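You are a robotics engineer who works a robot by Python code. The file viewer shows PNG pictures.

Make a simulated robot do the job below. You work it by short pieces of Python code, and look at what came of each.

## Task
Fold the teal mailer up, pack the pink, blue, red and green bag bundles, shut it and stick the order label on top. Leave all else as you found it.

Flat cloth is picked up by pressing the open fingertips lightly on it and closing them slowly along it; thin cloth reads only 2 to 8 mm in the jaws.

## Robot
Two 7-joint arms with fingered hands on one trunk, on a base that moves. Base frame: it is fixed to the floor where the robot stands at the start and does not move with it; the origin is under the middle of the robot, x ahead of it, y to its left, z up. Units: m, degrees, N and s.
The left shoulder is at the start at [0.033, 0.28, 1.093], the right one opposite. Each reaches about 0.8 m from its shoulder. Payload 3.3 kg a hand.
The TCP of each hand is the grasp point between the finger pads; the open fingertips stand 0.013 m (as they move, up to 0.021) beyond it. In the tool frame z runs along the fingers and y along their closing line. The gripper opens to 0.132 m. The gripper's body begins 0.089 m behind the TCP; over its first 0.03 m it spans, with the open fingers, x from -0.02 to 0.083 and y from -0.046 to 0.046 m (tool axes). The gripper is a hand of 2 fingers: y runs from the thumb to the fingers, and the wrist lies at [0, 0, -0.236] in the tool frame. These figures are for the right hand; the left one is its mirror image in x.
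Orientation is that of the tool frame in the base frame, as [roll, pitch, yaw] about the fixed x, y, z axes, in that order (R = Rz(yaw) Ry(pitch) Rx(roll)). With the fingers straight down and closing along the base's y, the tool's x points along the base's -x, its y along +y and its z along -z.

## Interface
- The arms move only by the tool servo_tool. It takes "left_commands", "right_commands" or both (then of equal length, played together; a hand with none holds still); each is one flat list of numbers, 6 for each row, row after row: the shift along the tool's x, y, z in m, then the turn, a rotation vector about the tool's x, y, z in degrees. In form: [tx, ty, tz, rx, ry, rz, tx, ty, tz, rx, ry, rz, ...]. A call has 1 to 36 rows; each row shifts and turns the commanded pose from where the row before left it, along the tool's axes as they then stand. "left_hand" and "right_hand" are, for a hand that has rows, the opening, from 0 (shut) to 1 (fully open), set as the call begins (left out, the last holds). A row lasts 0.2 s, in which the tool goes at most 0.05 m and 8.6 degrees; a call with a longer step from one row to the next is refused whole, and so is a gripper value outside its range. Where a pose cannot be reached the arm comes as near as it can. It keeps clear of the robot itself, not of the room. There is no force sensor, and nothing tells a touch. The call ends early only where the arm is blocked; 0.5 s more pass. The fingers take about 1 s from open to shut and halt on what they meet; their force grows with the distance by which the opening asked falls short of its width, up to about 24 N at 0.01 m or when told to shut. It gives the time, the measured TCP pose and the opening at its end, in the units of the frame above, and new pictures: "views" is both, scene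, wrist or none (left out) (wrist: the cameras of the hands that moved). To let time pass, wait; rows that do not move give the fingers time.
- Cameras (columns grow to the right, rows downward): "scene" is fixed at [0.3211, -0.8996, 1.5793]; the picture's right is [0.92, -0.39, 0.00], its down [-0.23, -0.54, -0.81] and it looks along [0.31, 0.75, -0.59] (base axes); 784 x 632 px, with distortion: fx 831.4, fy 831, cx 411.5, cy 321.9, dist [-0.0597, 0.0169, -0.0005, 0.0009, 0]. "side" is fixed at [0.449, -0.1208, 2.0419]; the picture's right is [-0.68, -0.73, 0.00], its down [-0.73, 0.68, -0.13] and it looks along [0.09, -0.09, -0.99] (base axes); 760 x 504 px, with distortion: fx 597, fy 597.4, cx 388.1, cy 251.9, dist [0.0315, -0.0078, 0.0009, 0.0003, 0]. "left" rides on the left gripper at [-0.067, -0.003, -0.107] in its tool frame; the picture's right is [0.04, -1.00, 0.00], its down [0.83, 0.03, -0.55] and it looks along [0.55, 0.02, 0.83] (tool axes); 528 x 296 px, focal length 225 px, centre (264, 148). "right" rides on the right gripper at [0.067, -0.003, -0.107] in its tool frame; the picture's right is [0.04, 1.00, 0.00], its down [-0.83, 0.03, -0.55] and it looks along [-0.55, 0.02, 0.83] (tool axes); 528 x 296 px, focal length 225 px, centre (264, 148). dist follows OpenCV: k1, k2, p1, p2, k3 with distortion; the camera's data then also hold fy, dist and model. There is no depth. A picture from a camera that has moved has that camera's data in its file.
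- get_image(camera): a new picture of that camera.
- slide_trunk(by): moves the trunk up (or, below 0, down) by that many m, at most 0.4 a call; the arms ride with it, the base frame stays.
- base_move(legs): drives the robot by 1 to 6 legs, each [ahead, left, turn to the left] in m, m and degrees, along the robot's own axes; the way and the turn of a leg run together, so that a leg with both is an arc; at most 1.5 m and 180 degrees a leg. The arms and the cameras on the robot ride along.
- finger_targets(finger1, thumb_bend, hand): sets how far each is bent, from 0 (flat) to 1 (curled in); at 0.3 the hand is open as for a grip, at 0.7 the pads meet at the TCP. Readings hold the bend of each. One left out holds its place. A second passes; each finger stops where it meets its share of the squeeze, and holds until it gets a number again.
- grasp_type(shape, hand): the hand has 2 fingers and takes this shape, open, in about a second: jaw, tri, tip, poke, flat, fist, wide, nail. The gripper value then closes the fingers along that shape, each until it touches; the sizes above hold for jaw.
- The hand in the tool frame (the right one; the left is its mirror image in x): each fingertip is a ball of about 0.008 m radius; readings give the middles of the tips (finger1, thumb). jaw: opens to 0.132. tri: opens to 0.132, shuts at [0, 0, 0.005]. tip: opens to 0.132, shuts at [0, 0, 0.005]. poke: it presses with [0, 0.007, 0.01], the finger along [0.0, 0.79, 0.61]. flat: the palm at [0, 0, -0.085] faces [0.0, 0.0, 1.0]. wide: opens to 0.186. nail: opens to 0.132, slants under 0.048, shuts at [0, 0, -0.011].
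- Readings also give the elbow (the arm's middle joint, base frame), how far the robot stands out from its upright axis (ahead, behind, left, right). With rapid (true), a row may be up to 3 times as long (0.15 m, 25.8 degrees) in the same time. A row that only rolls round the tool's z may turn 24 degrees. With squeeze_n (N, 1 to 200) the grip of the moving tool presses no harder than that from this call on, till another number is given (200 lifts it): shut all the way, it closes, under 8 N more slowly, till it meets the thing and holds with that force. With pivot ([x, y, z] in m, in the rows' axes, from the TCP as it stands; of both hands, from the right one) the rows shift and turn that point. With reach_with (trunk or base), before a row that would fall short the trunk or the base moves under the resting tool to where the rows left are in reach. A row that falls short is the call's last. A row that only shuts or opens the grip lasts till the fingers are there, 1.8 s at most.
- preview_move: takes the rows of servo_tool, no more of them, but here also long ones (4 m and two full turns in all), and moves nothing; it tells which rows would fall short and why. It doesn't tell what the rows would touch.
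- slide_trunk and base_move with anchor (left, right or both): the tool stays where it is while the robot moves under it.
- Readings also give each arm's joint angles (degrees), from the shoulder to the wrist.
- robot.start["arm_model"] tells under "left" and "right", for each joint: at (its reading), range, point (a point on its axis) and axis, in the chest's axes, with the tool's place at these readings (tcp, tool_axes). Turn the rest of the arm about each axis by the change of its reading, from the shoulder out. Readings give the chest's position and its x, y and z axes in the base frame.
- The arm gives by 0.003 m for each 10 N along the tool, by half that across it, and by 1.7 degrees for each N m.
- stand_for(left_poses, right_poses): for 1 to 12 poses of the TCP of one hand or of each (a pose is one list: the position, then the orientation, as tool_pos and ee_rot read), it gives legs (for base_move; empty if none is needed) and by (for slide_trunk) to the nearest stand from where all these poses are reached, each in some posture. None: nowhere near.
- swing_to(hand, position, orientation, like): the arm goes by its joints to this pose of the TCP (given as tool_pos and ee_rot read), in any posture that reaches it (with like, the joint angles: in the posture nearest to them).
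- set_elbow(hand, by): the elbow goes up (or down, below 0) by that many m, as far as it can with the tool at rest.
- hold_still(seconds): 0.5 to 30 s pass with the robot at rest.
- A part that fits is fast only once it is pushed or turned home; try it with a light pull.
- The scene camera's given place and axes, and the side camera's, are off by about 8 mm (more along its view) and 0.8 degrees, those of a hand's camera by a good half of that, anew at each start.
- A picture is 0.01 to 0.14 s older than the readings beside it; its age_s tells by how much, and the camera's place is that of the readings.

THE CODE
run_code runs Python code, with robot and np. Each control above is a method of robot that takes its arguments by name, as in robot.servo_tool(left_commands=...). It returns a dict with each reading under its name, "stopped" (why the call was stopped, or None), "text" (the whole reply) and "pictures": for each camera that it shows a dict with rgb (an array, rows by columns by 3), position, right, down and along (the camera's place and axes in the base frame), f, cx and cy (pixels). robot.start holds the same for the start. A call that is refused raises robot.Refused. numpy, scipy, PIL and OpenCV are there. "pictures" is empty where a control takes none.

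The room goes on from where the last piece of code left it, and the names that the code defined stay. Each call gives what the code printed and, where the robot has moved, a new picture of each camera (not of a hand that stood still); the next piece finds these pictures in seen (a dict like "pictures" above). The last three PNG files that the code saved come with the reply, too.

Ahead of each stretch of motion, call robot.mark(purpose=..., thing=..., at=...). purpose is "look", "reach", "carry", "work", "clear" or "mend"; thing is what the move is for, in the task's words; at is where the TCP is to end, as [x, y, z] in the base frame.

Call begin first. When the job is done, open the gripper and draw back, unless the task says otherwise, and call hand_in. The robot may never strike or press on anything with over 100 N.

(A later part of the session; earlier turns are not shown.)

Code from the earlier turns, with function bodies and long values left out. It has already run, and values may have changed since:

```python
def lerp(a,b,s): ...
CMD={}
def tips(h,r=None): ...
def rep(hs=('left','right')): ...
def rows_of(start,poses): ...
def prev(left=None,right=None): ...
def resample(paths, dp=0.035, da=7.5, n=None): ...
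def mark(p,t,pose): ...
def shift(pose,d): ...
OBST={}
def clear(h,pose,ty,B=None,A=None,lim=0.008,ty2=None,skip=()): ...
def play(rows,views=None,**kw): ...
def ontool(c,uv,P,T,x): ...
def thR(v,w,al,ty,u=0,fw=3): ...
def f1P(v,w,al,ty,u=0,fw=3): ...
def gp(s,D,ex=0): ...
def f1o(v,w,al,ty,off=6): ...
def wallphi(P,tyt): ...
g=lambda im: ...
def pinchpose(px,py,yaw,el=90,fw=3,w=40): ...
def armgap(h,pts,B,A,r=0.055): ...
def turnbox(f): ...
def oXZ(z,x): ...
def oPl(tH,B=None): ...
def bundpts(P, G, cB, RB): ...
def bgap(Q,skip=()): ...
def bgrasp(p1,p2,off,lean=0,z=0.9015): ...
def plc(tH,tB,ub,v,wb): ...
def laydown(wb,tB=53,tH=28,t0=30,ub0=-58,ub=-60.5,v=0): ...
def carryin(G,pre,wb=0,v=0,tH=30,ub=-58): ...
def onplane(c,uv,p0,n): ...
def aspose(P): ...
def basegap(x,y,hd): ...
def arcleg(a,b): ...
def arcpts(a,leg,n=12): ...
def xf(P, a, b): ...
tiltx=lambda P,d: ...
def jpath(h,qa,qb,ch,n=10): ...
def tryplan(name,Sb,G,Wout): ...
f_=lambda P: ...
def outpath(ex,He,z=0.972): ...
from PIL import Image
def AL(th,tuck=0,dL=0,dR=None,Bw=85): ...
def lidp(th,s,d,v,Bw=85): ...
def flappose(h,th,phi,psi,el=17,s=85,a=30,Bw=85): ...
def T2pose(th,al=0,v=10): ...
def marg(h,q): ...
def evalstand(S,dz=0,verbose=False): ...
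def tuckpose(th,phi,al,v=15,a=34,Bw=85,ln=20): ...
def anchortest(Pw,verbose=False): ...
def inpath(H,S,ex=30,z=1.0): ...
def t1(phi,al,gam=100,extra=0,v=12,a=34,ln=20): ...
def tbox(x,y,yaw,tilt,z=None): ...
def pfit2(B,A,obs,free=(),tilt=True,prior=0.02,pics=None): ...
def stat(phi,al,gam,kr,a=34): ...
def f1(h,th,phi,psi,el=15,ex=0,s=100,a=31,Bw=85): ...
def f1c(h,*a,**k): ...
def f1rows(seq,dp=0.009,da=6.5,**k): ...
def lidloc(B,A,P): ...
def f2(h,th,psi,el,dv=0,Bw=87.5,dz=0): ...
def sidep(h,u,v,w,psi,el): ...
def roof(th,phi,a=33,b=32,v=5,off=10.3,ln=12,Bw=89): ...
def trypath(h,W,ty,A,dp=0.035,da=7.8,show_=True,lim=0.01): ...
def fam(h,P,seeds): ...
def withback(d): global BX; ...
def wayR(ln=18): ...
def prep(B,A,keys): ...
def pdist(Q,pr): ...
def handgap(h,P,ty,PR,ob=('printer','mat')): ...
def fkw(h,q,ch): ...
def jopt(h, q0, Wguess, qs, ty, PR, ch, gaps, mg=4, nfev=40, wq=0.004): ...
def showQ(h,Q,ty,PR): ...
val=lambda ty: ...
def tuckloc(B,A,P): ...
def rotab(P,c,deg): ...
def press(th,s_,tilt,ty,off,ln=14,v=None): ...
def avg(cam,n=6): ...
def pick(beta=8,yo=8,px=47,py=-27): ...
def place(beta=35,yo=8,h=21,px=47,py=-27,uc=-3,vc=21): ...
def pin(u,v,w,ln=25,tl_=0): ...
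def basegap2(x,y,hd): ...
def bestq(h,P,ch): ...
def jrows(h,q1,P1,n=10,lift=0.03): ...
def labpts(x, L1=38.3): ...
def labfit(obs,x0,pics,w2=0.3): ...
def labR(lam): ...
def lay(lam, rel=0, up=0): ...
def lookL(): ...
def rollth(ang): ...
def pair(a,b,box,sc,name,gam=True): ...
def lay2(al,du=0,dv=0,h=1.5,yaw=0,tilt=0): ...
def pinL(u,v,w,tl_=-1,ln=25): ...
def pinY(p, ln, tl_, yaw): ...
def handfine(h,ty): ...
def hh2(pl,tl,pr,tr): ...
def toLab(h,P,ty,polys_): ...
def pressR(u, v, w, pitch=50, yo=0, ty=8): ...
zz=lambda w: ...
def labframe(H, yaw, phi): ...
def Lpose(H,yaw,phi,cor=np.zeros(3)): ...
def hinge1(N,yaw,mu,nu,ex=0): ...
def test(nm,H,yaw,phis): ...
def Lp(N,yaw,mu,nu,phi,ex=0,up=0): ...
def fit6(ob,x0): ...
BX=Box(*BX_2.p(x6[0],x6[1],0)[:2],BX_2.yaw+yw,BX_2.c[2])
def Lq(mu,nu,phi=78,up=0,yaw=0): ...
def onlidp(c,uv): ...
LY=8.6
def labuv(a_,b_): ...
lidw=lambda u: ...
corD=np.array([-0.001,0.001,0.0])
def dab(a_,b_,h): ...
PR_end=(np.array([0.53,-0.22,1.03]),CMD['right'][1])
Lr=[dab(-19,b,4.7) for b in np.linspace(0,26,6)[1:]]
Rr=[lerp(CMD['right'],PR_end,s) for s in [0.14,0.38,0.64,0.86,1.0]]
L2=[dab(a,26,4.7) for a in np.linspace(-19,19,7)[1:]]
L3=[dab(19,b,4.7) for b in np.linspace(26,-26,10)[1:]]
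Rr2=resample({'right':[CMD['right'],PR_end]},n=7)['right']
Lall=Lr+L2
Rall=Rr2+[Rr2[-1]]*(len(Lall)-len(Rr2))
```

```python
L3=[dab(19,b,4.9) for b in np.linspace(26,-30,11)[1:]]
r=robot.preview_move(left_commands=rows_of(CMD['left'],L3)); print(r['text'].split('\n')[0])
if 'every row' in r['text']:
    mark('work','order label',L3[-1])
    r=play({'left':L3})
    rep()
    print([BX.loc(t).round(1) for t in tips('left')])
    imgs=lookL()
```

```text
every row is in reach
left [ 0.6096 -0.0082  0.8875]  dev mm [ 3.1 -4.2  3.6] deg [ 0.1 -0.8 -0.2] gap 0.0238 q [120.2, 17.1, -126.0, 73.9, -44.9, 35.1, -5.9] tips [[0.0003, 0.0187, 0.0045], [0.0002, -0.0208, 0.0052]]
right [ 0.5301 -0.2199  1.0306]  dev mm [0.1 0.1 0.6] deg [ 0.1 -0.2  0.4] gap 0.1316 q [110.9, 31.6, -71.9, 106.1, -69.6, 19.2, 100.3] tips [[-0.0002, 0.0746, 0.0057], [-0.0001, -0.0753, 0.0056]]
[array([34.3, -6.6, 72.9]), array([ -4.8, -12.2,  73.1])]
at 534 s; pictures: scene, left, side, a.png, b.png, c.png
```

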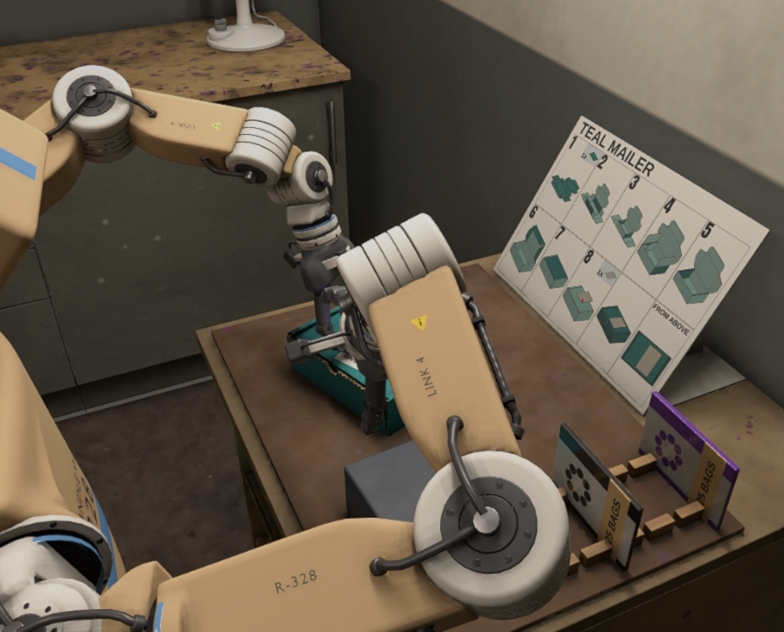

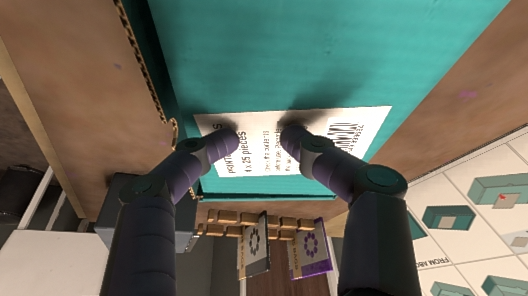

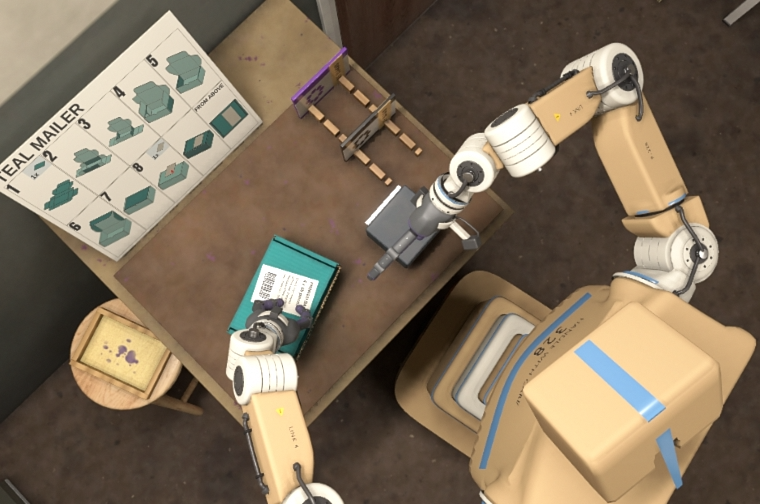

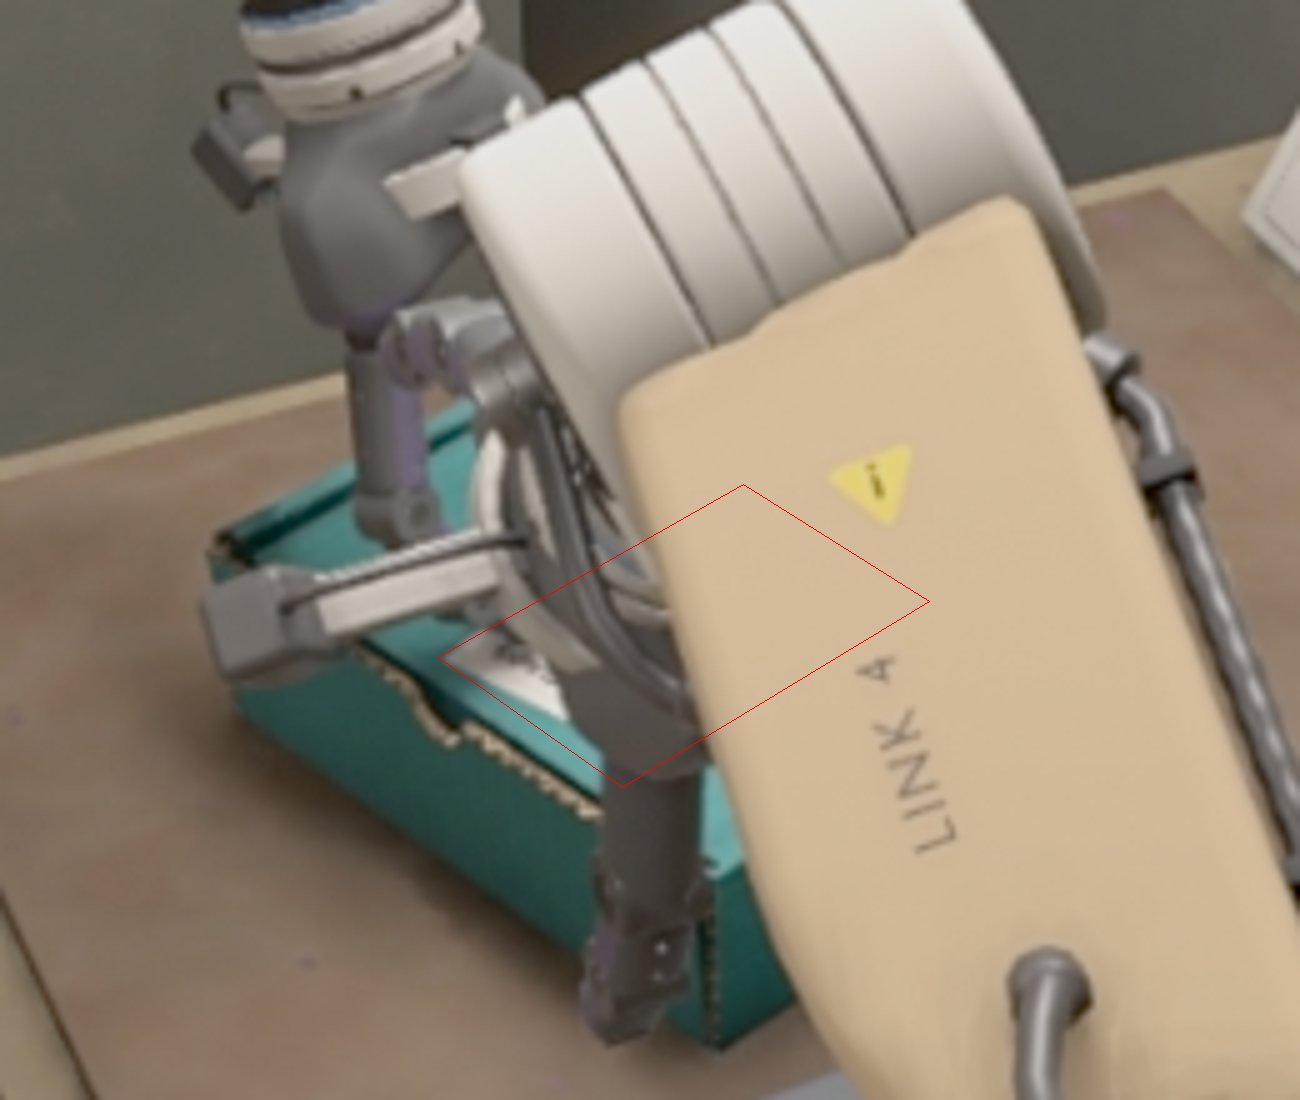

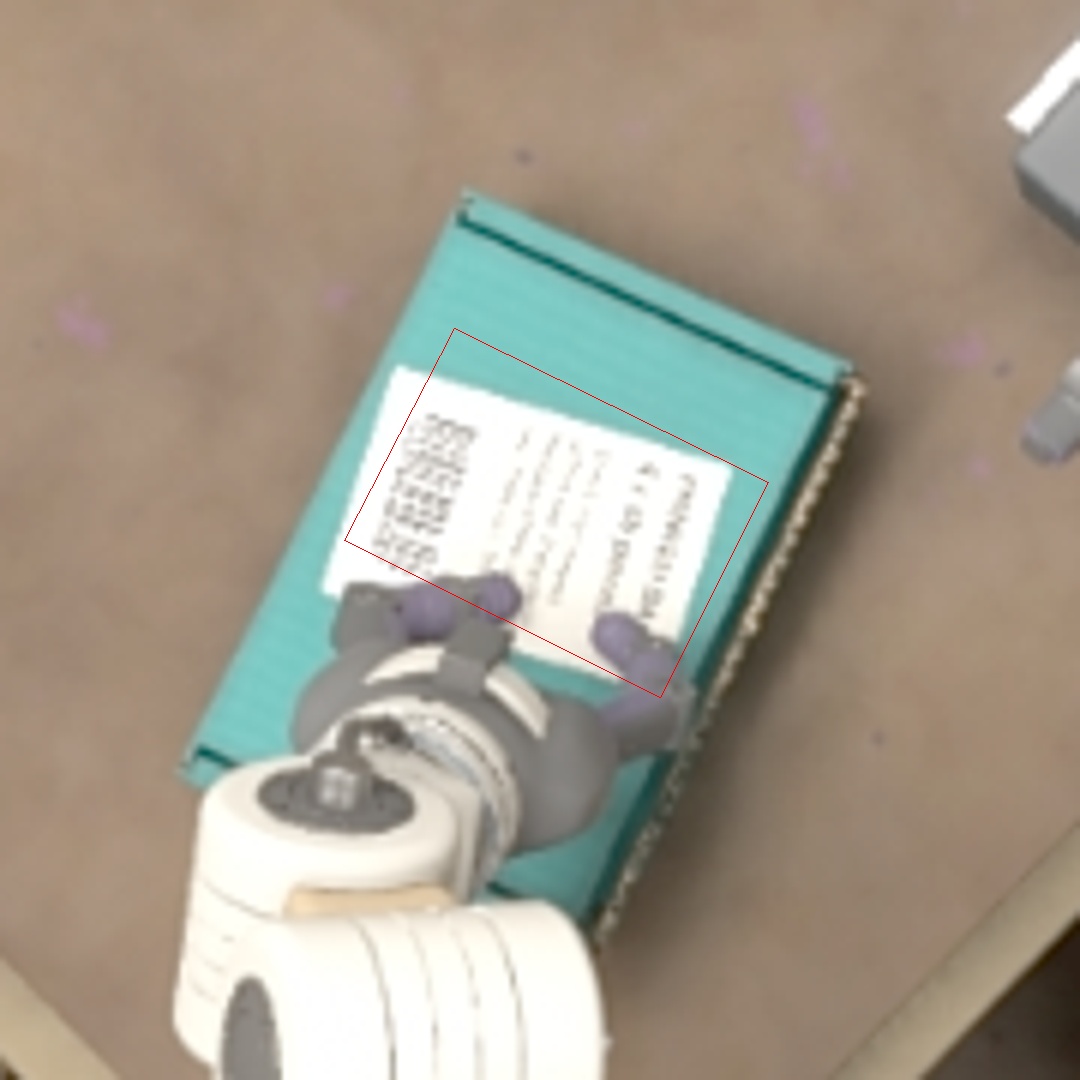

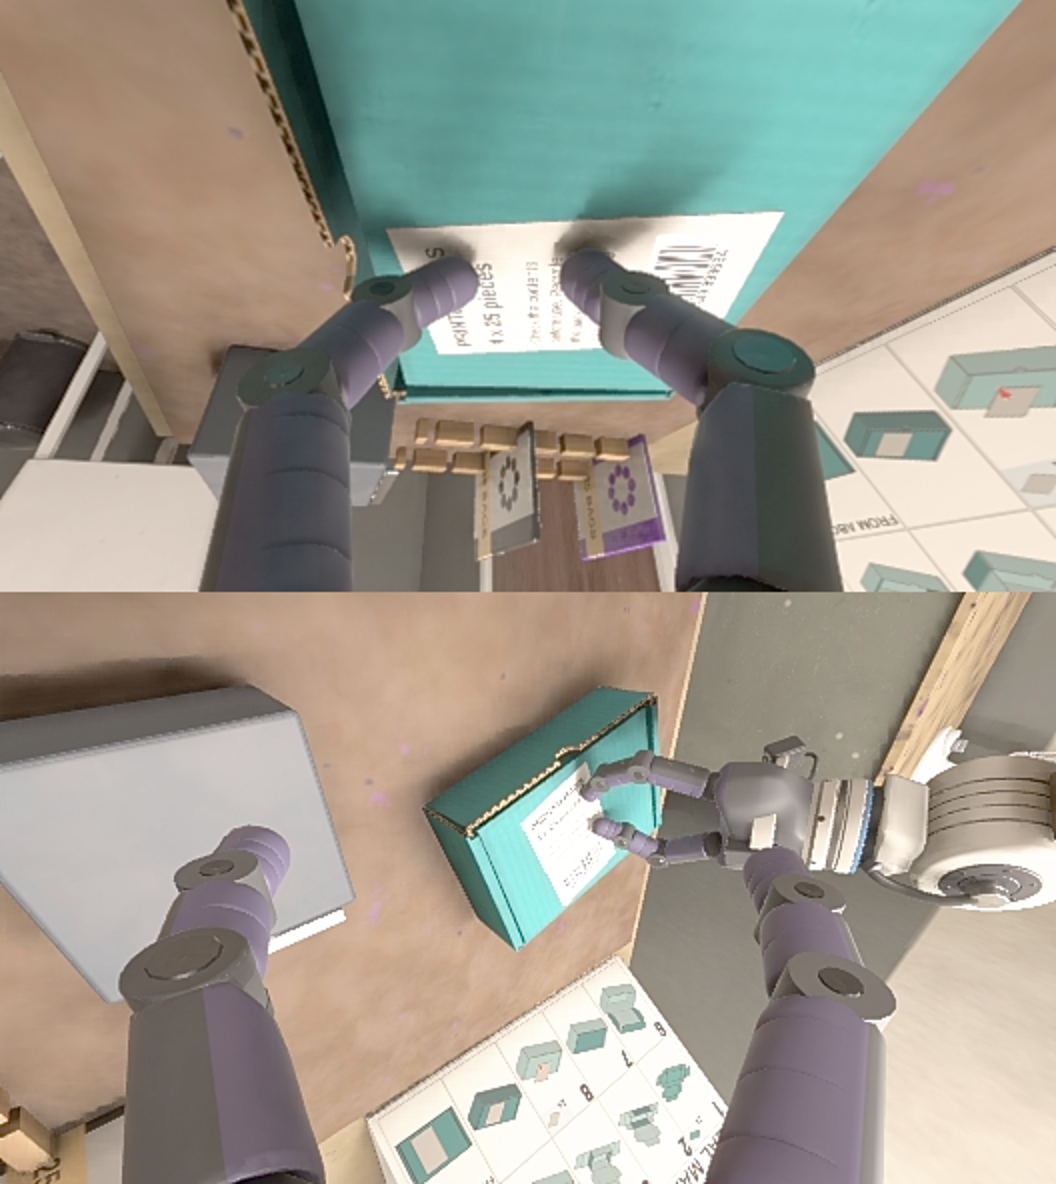

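```python
P0=CMD['left']
U1=[shift(P0,(0,0,0.008)),shift(P0,(0,0,0.024)),shift(P0,(-0.002,0.003,0.045))]
PL_end=(np.array([0.555,0.075,1.03]),P0[1])
U2=resample({'left':[U1[-1],PL_end]},dp=0.035)['left']
r=prev(left=U1+U2)
print(len(U2),[clear('left',p,0.1,lim=0.04) for p in U2])
```

```text
every row is in reach
left fingertips at the last pose, as now bent (base frame): [[0.541, 0.062, 1.026], [0.575, 0.082, 1.027]]
4 [[], [], [], []]
at 534 s; pictures: scene, side
```

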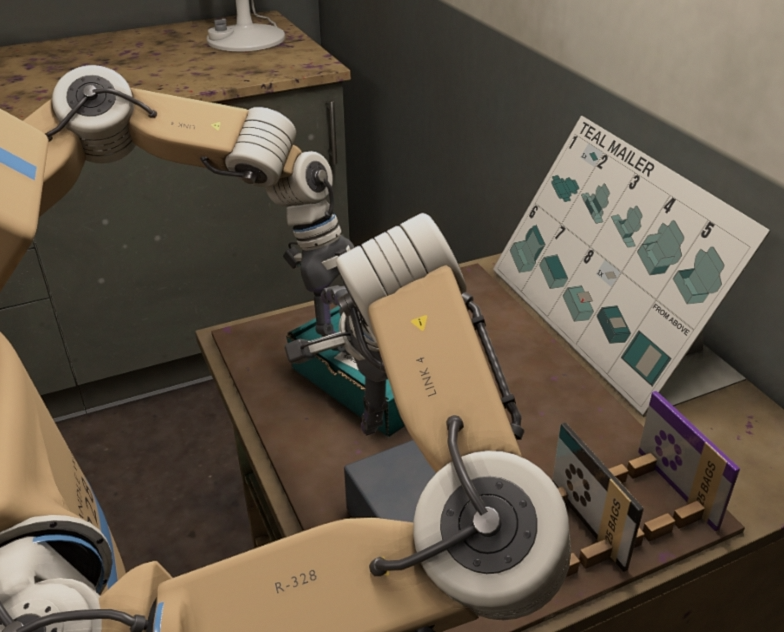

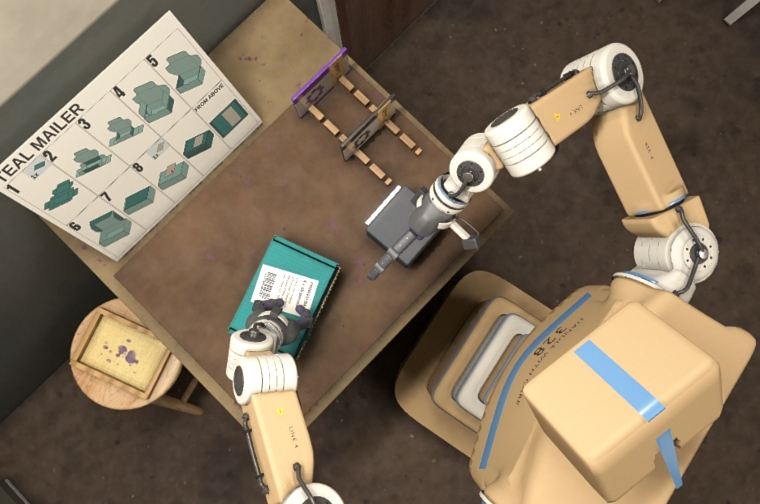

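```python
mark('clear','order label',PL_end)
r=play({'left':U1})
imgL_close=robot.get_image(camera='left')['pictures']['left']
r=play({'left':U2},left_hand=0.7)
rep()
imgs=lookL()
Image.fromarray(g(imgL_close['rgb'])).resize((1584,888),Image.BICUBIC).save('/tmp/a.png')
```

```text
left [0.5573 0.0726 1.033 ]  dev mm [ 2.3 -2.4  3. ] deg [ 0.1 -0.1  0.2] gap 0.13 q [139.8, 24.0, -130.0, 70.8, -62.2, 54.5, -20.8] tips [[-0.0003, 0.074, 0.006], [0.0004, -0.0735, 0.0037]]
right [ 0.532  -0.2192  1.0303]  dev mm [2.  0.8 0.3] deg [ 0.1 -0.2  0.3] gap 0.1316 q [110.7, 31.7, -71.9, 106.3, -69.6, 19.0, 100.3] tips [[-0.0002, 0.0746, 0.0057], [-0.0001, -0.0753, 0.0056]]
at 537 s; pictures: scene, left, side, b.png, c.png, a.png
```

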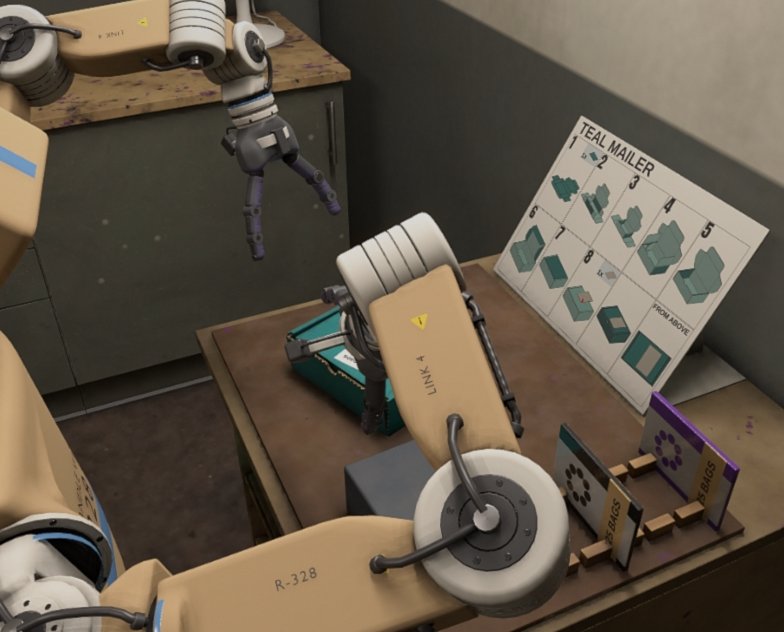

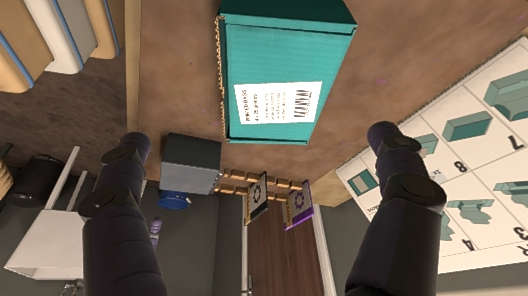

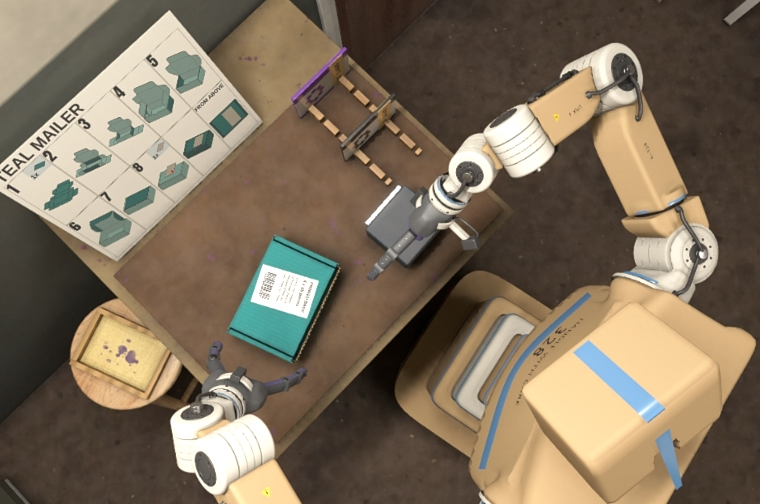

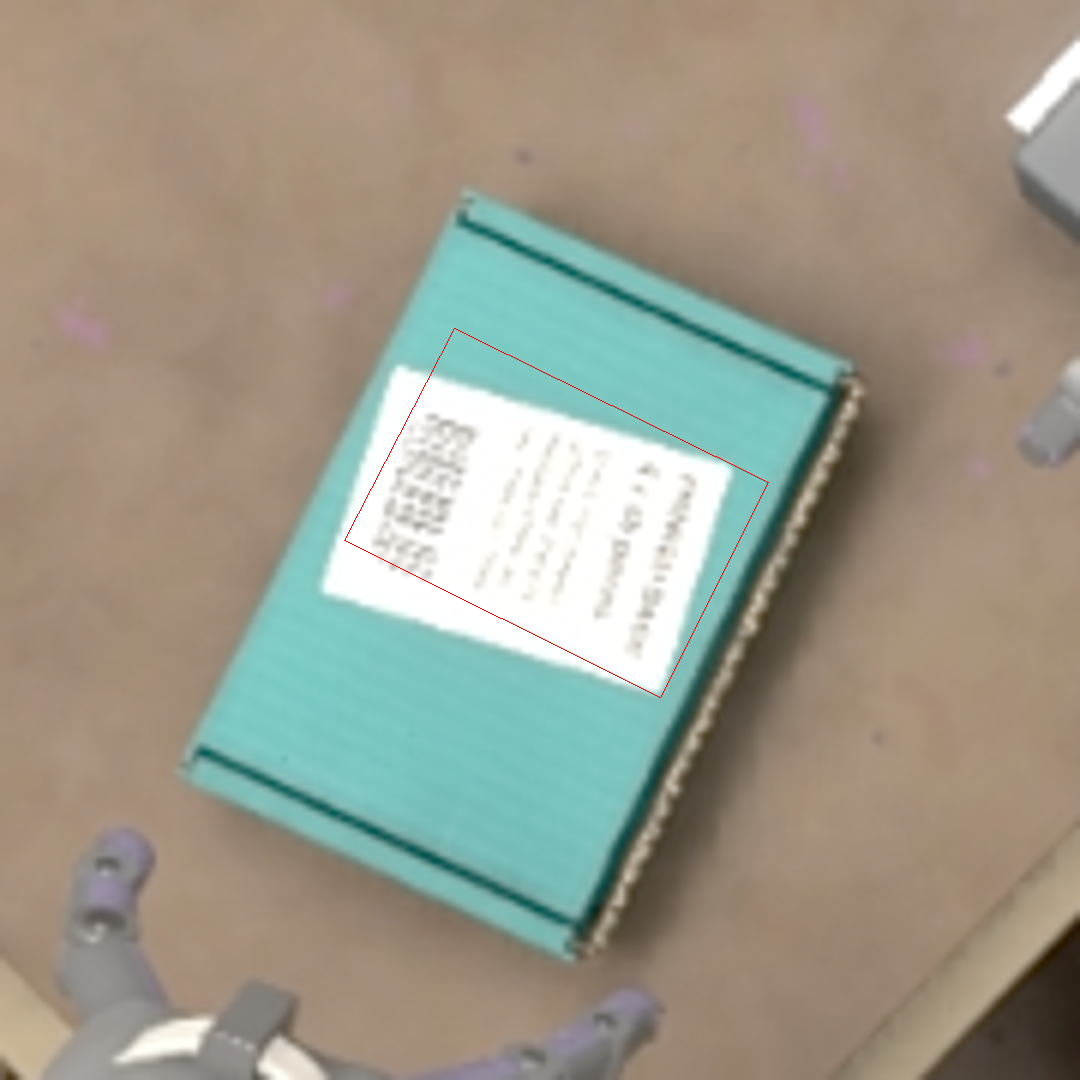

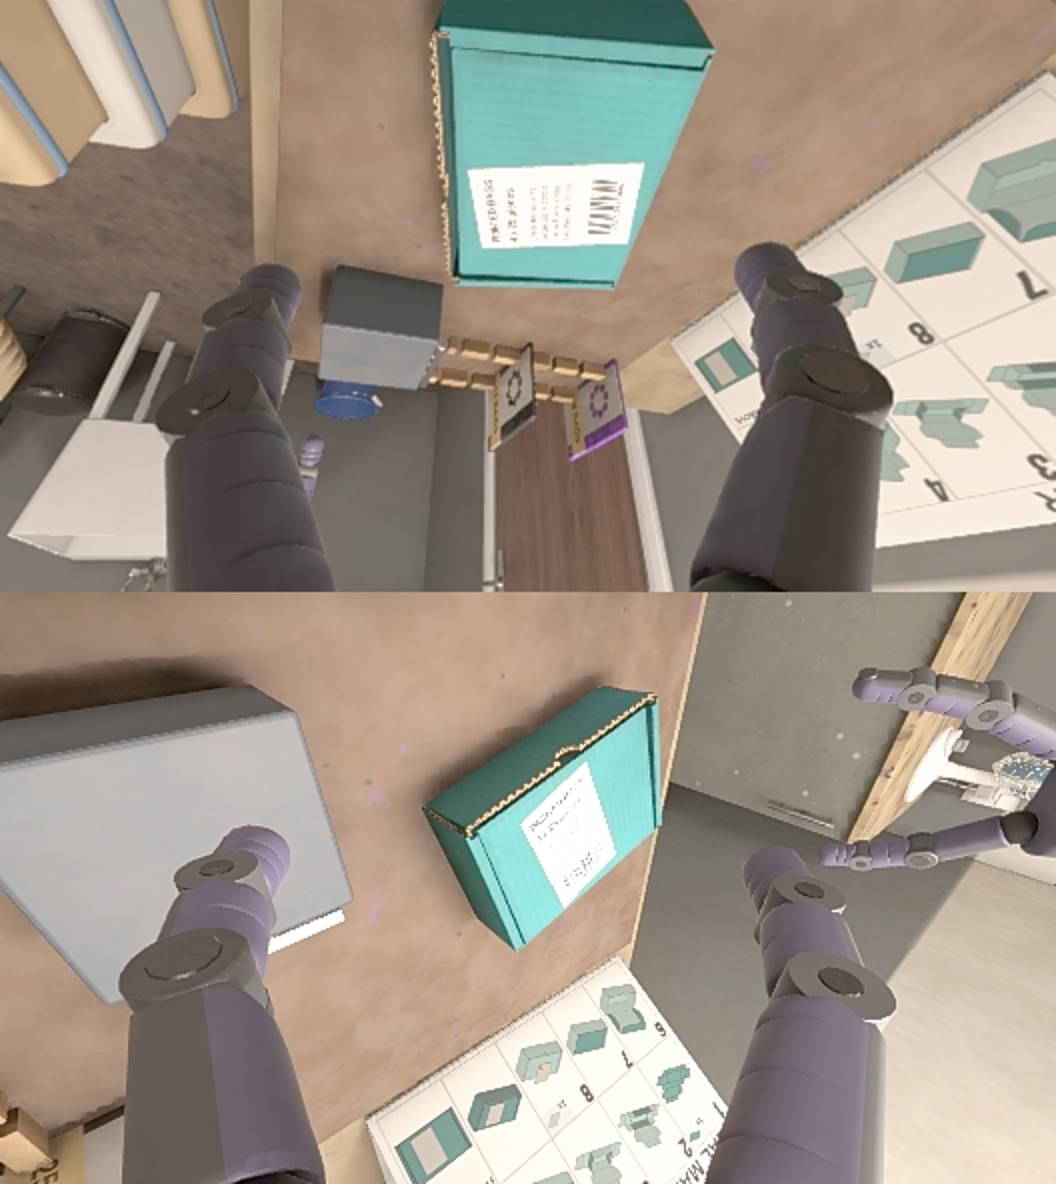

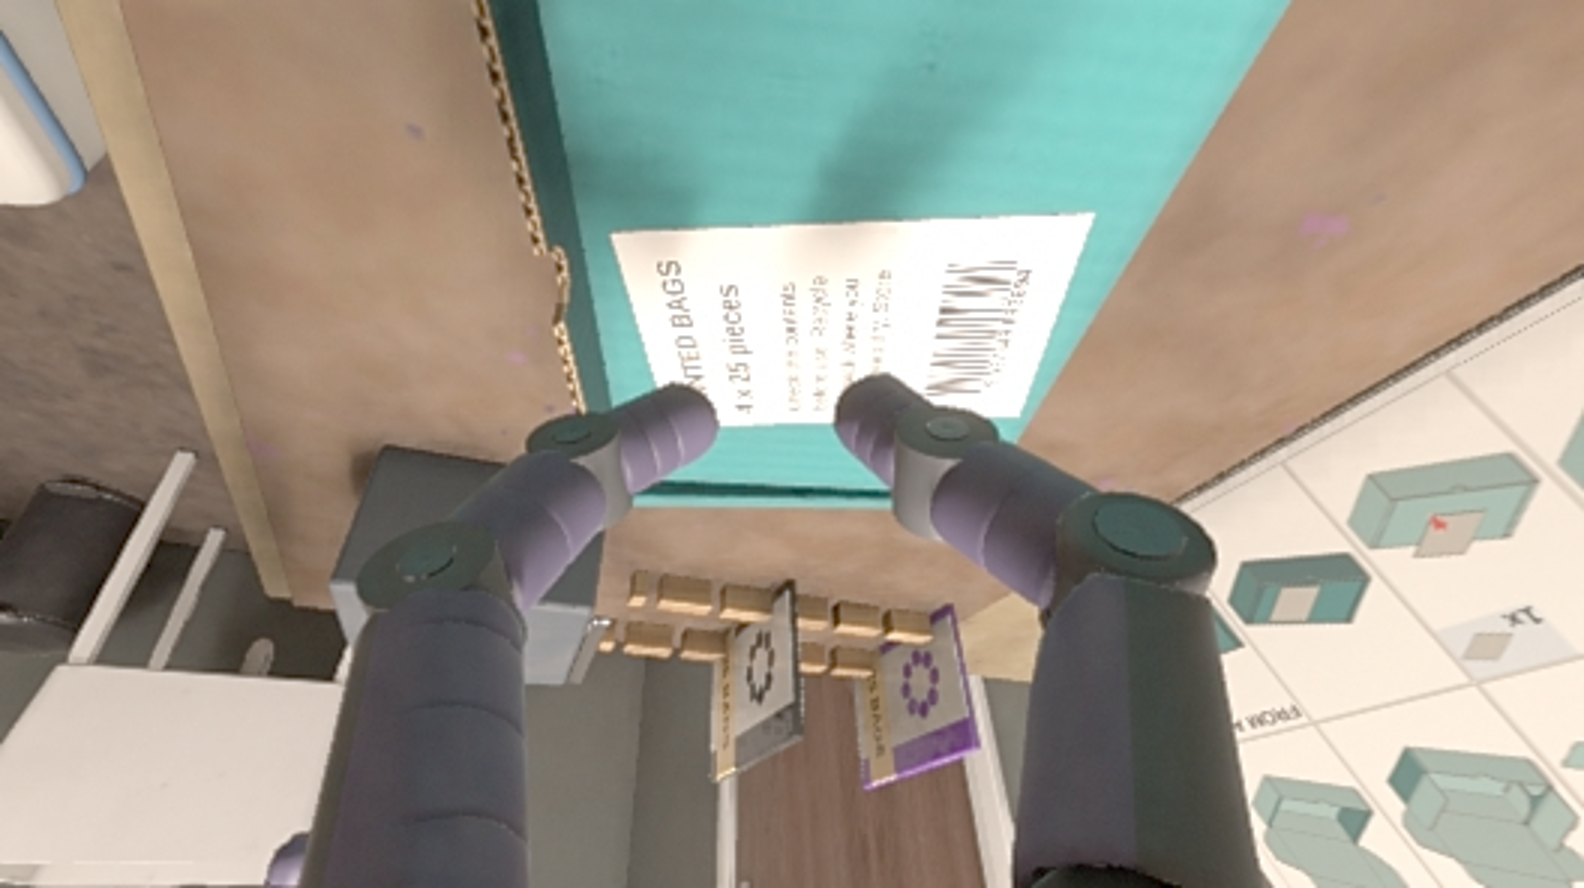

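```python
A0=avg('side');R0=avg('right');L0=avg('left')
r=robot.hold_still(seconds=3)
A1=avg('side');R1=avg('right');L1=avg('left');S1=avg('scene')
for n_,a,b in [('side',A0[225:370,215:350],A1[225:370,215:350]),('right',R0[40:185,205:340],R1[40:185,205:340]),('left',L0[0:150,210:365],L1[0:150,210:365])]:
    d=np.abs(a.astype(float)-b); print(n_,'mean diff',d.mean().round(2),'99.5%',np.percentile(d,99.5))
st=robot.start['pictures']; print(st.keys())
Image.fromarray(np.vstack([st['side']['rgb'],A1])).resize((1140,1512),Image.BICUBIC).save('/tmp/a.png')
Image.fromarray(np.hstack([st['scene']['rgb'],S1])).save('/tmp/b.png')
a=Image.fromarray(g(R1)).crop((195,35,345,185)).resize((900,900),Image.LANCZOS); b=Image.fromarray(g(L1)).crop((210,0,360,150)).resize((900,900),Image.LANCZOS)
Image.fromarray(np.hstack([np.array(a),np.array(b)])).save('/tmp/c.png')
```

```text
side mean diff 0.4 99.5% 3.0
right mean diff 2.29 99.5% 50.0
left mean diff 4.55 99.5% 79.0
dict_keys(['scene', 'right', 'left', 'side'])
at 540 s; pictures: scene, side, a.png, b.png, c.png
```

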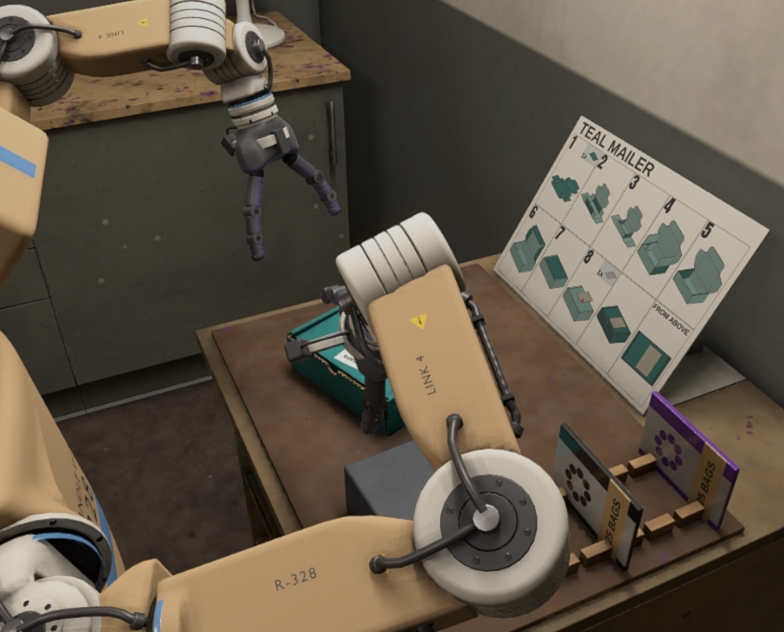

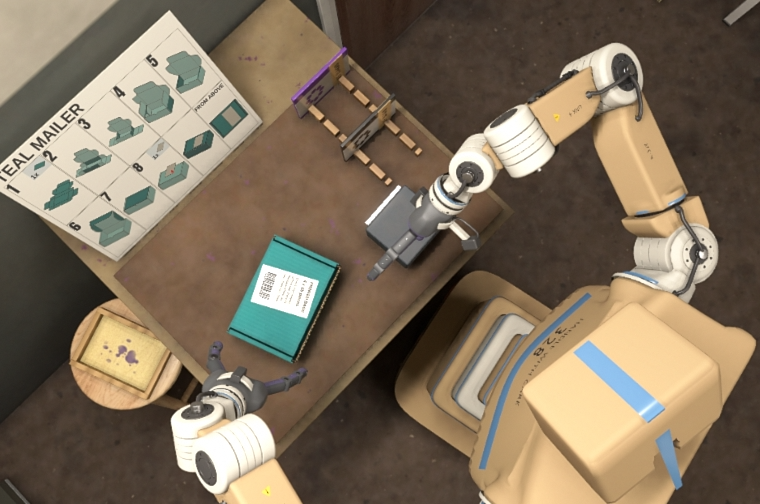

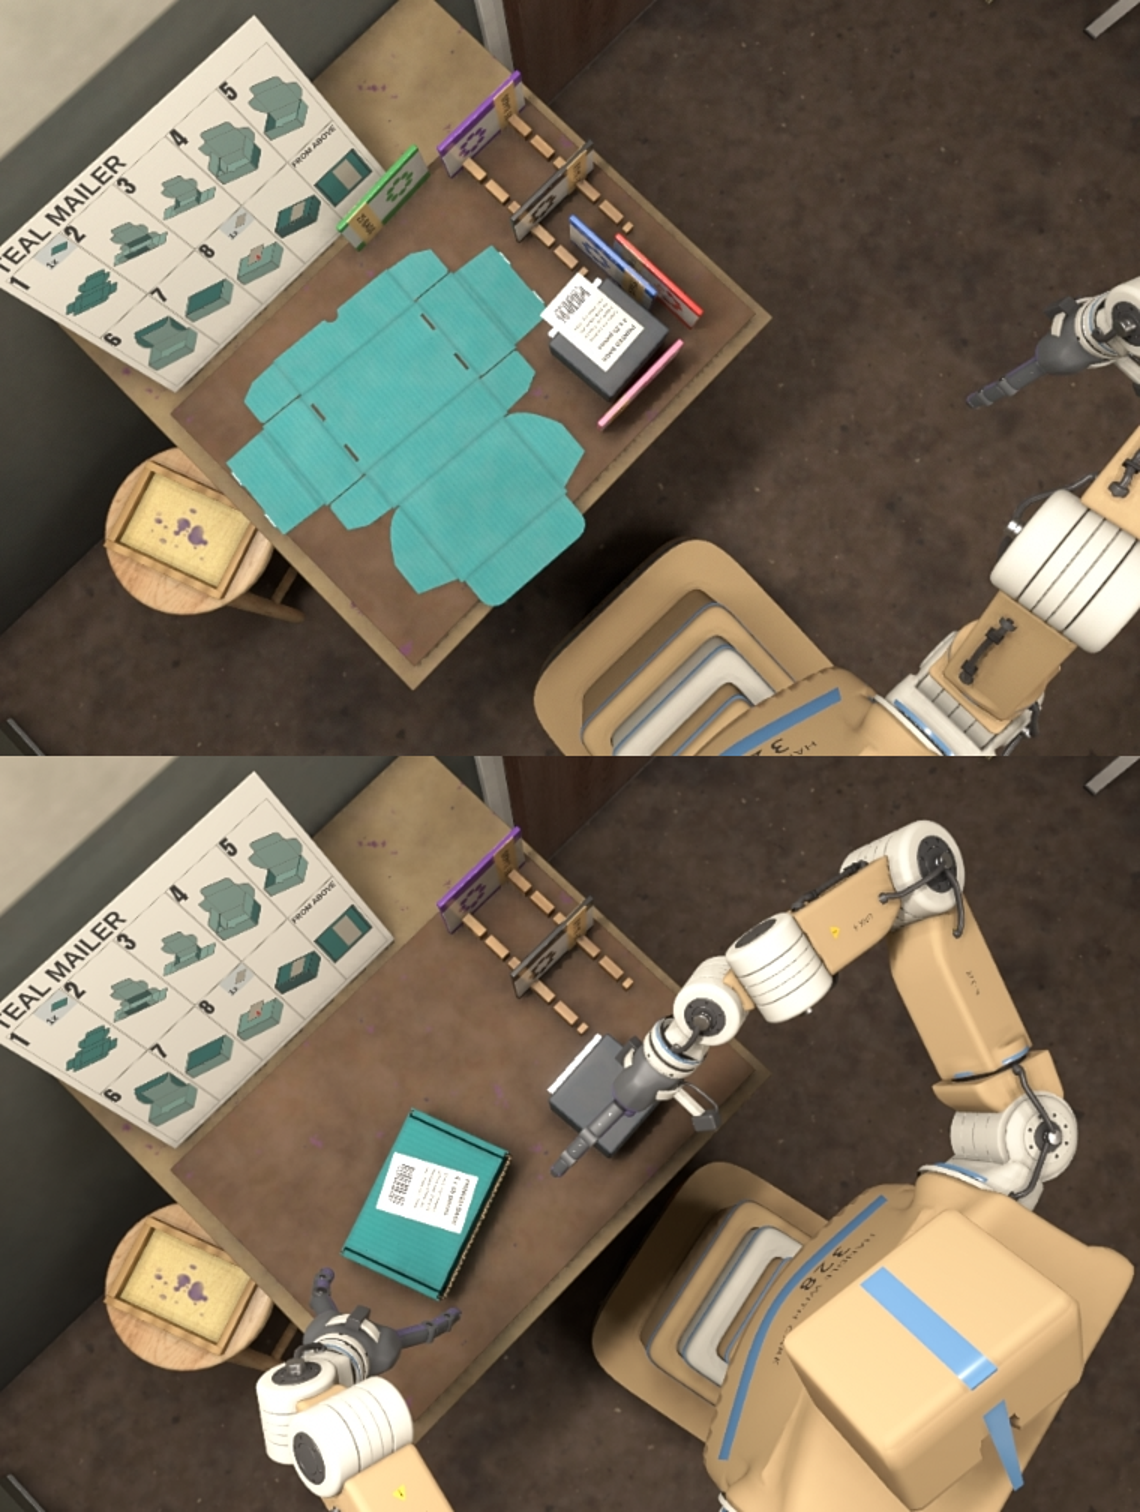

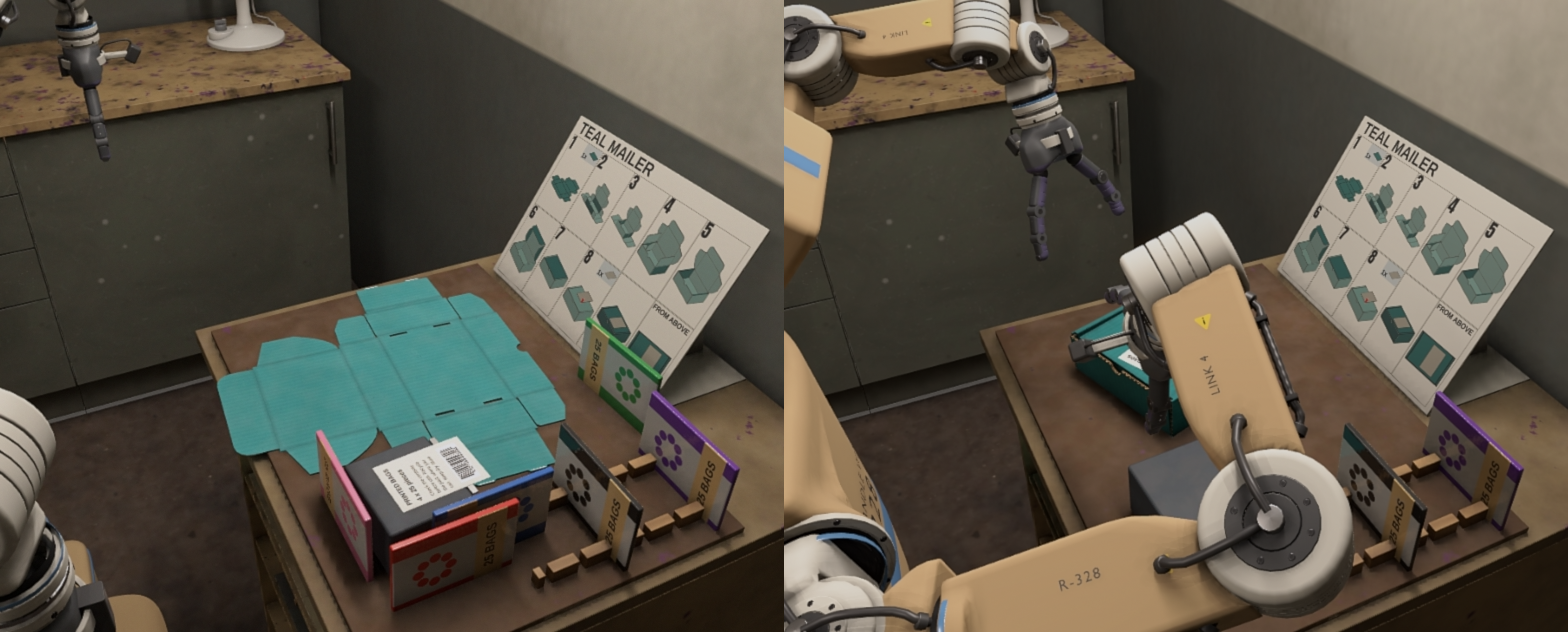

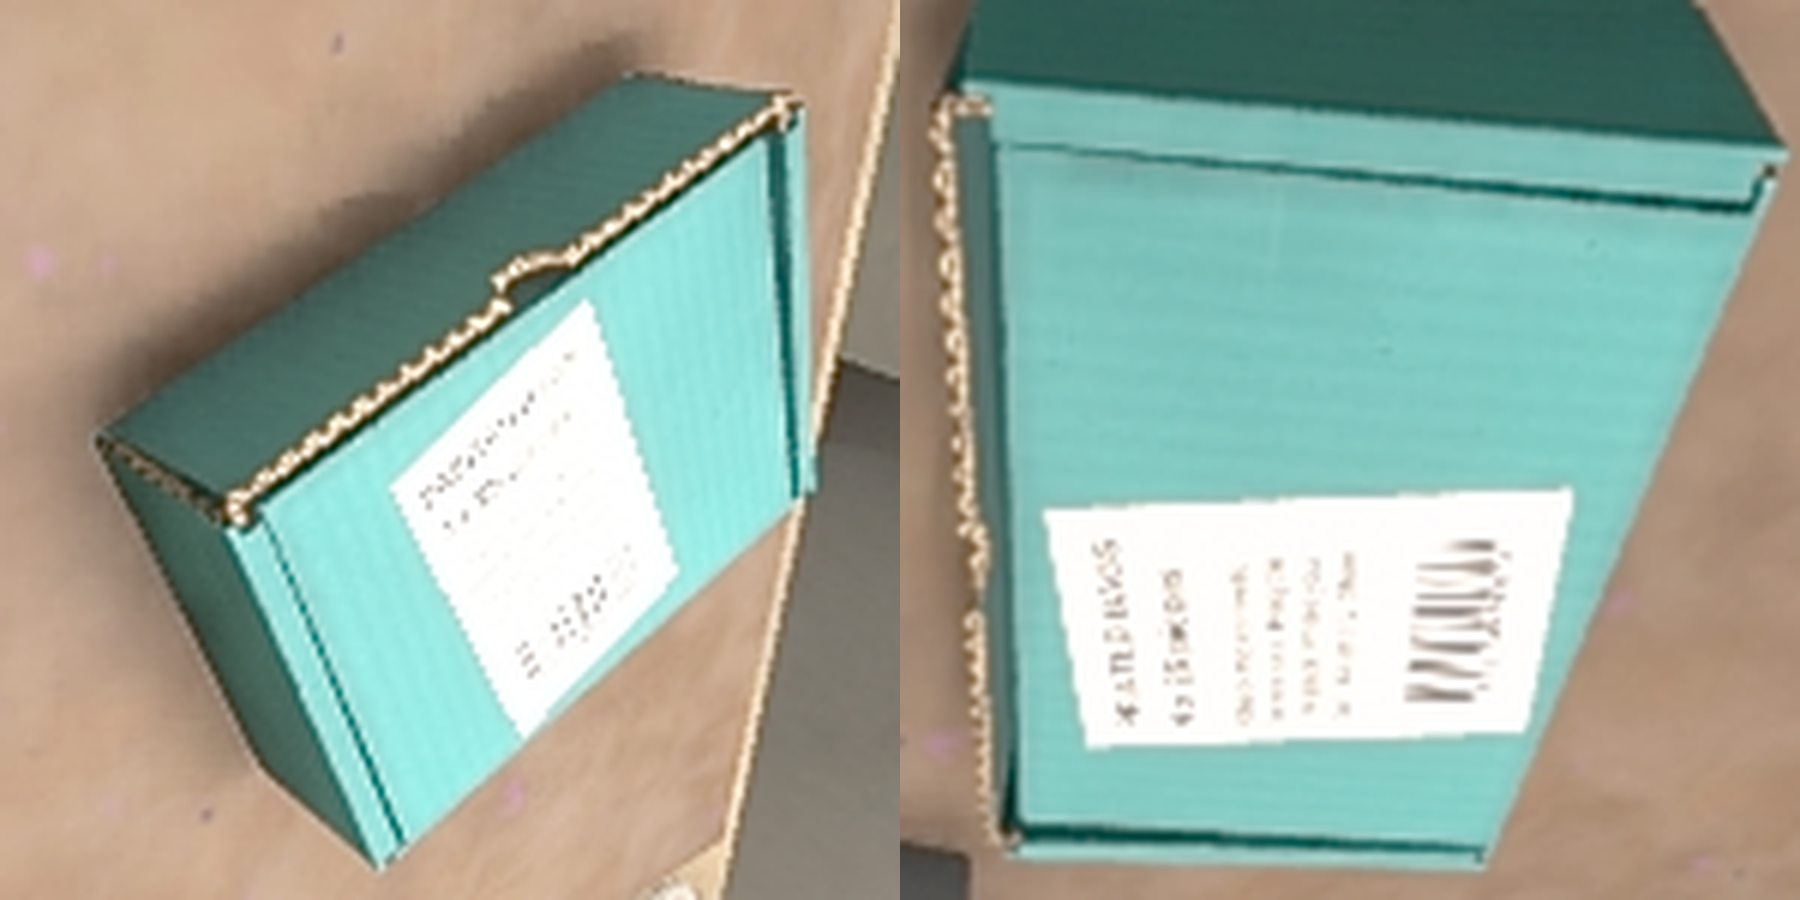

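Request:
hand_in()

```text
Handed in.
```

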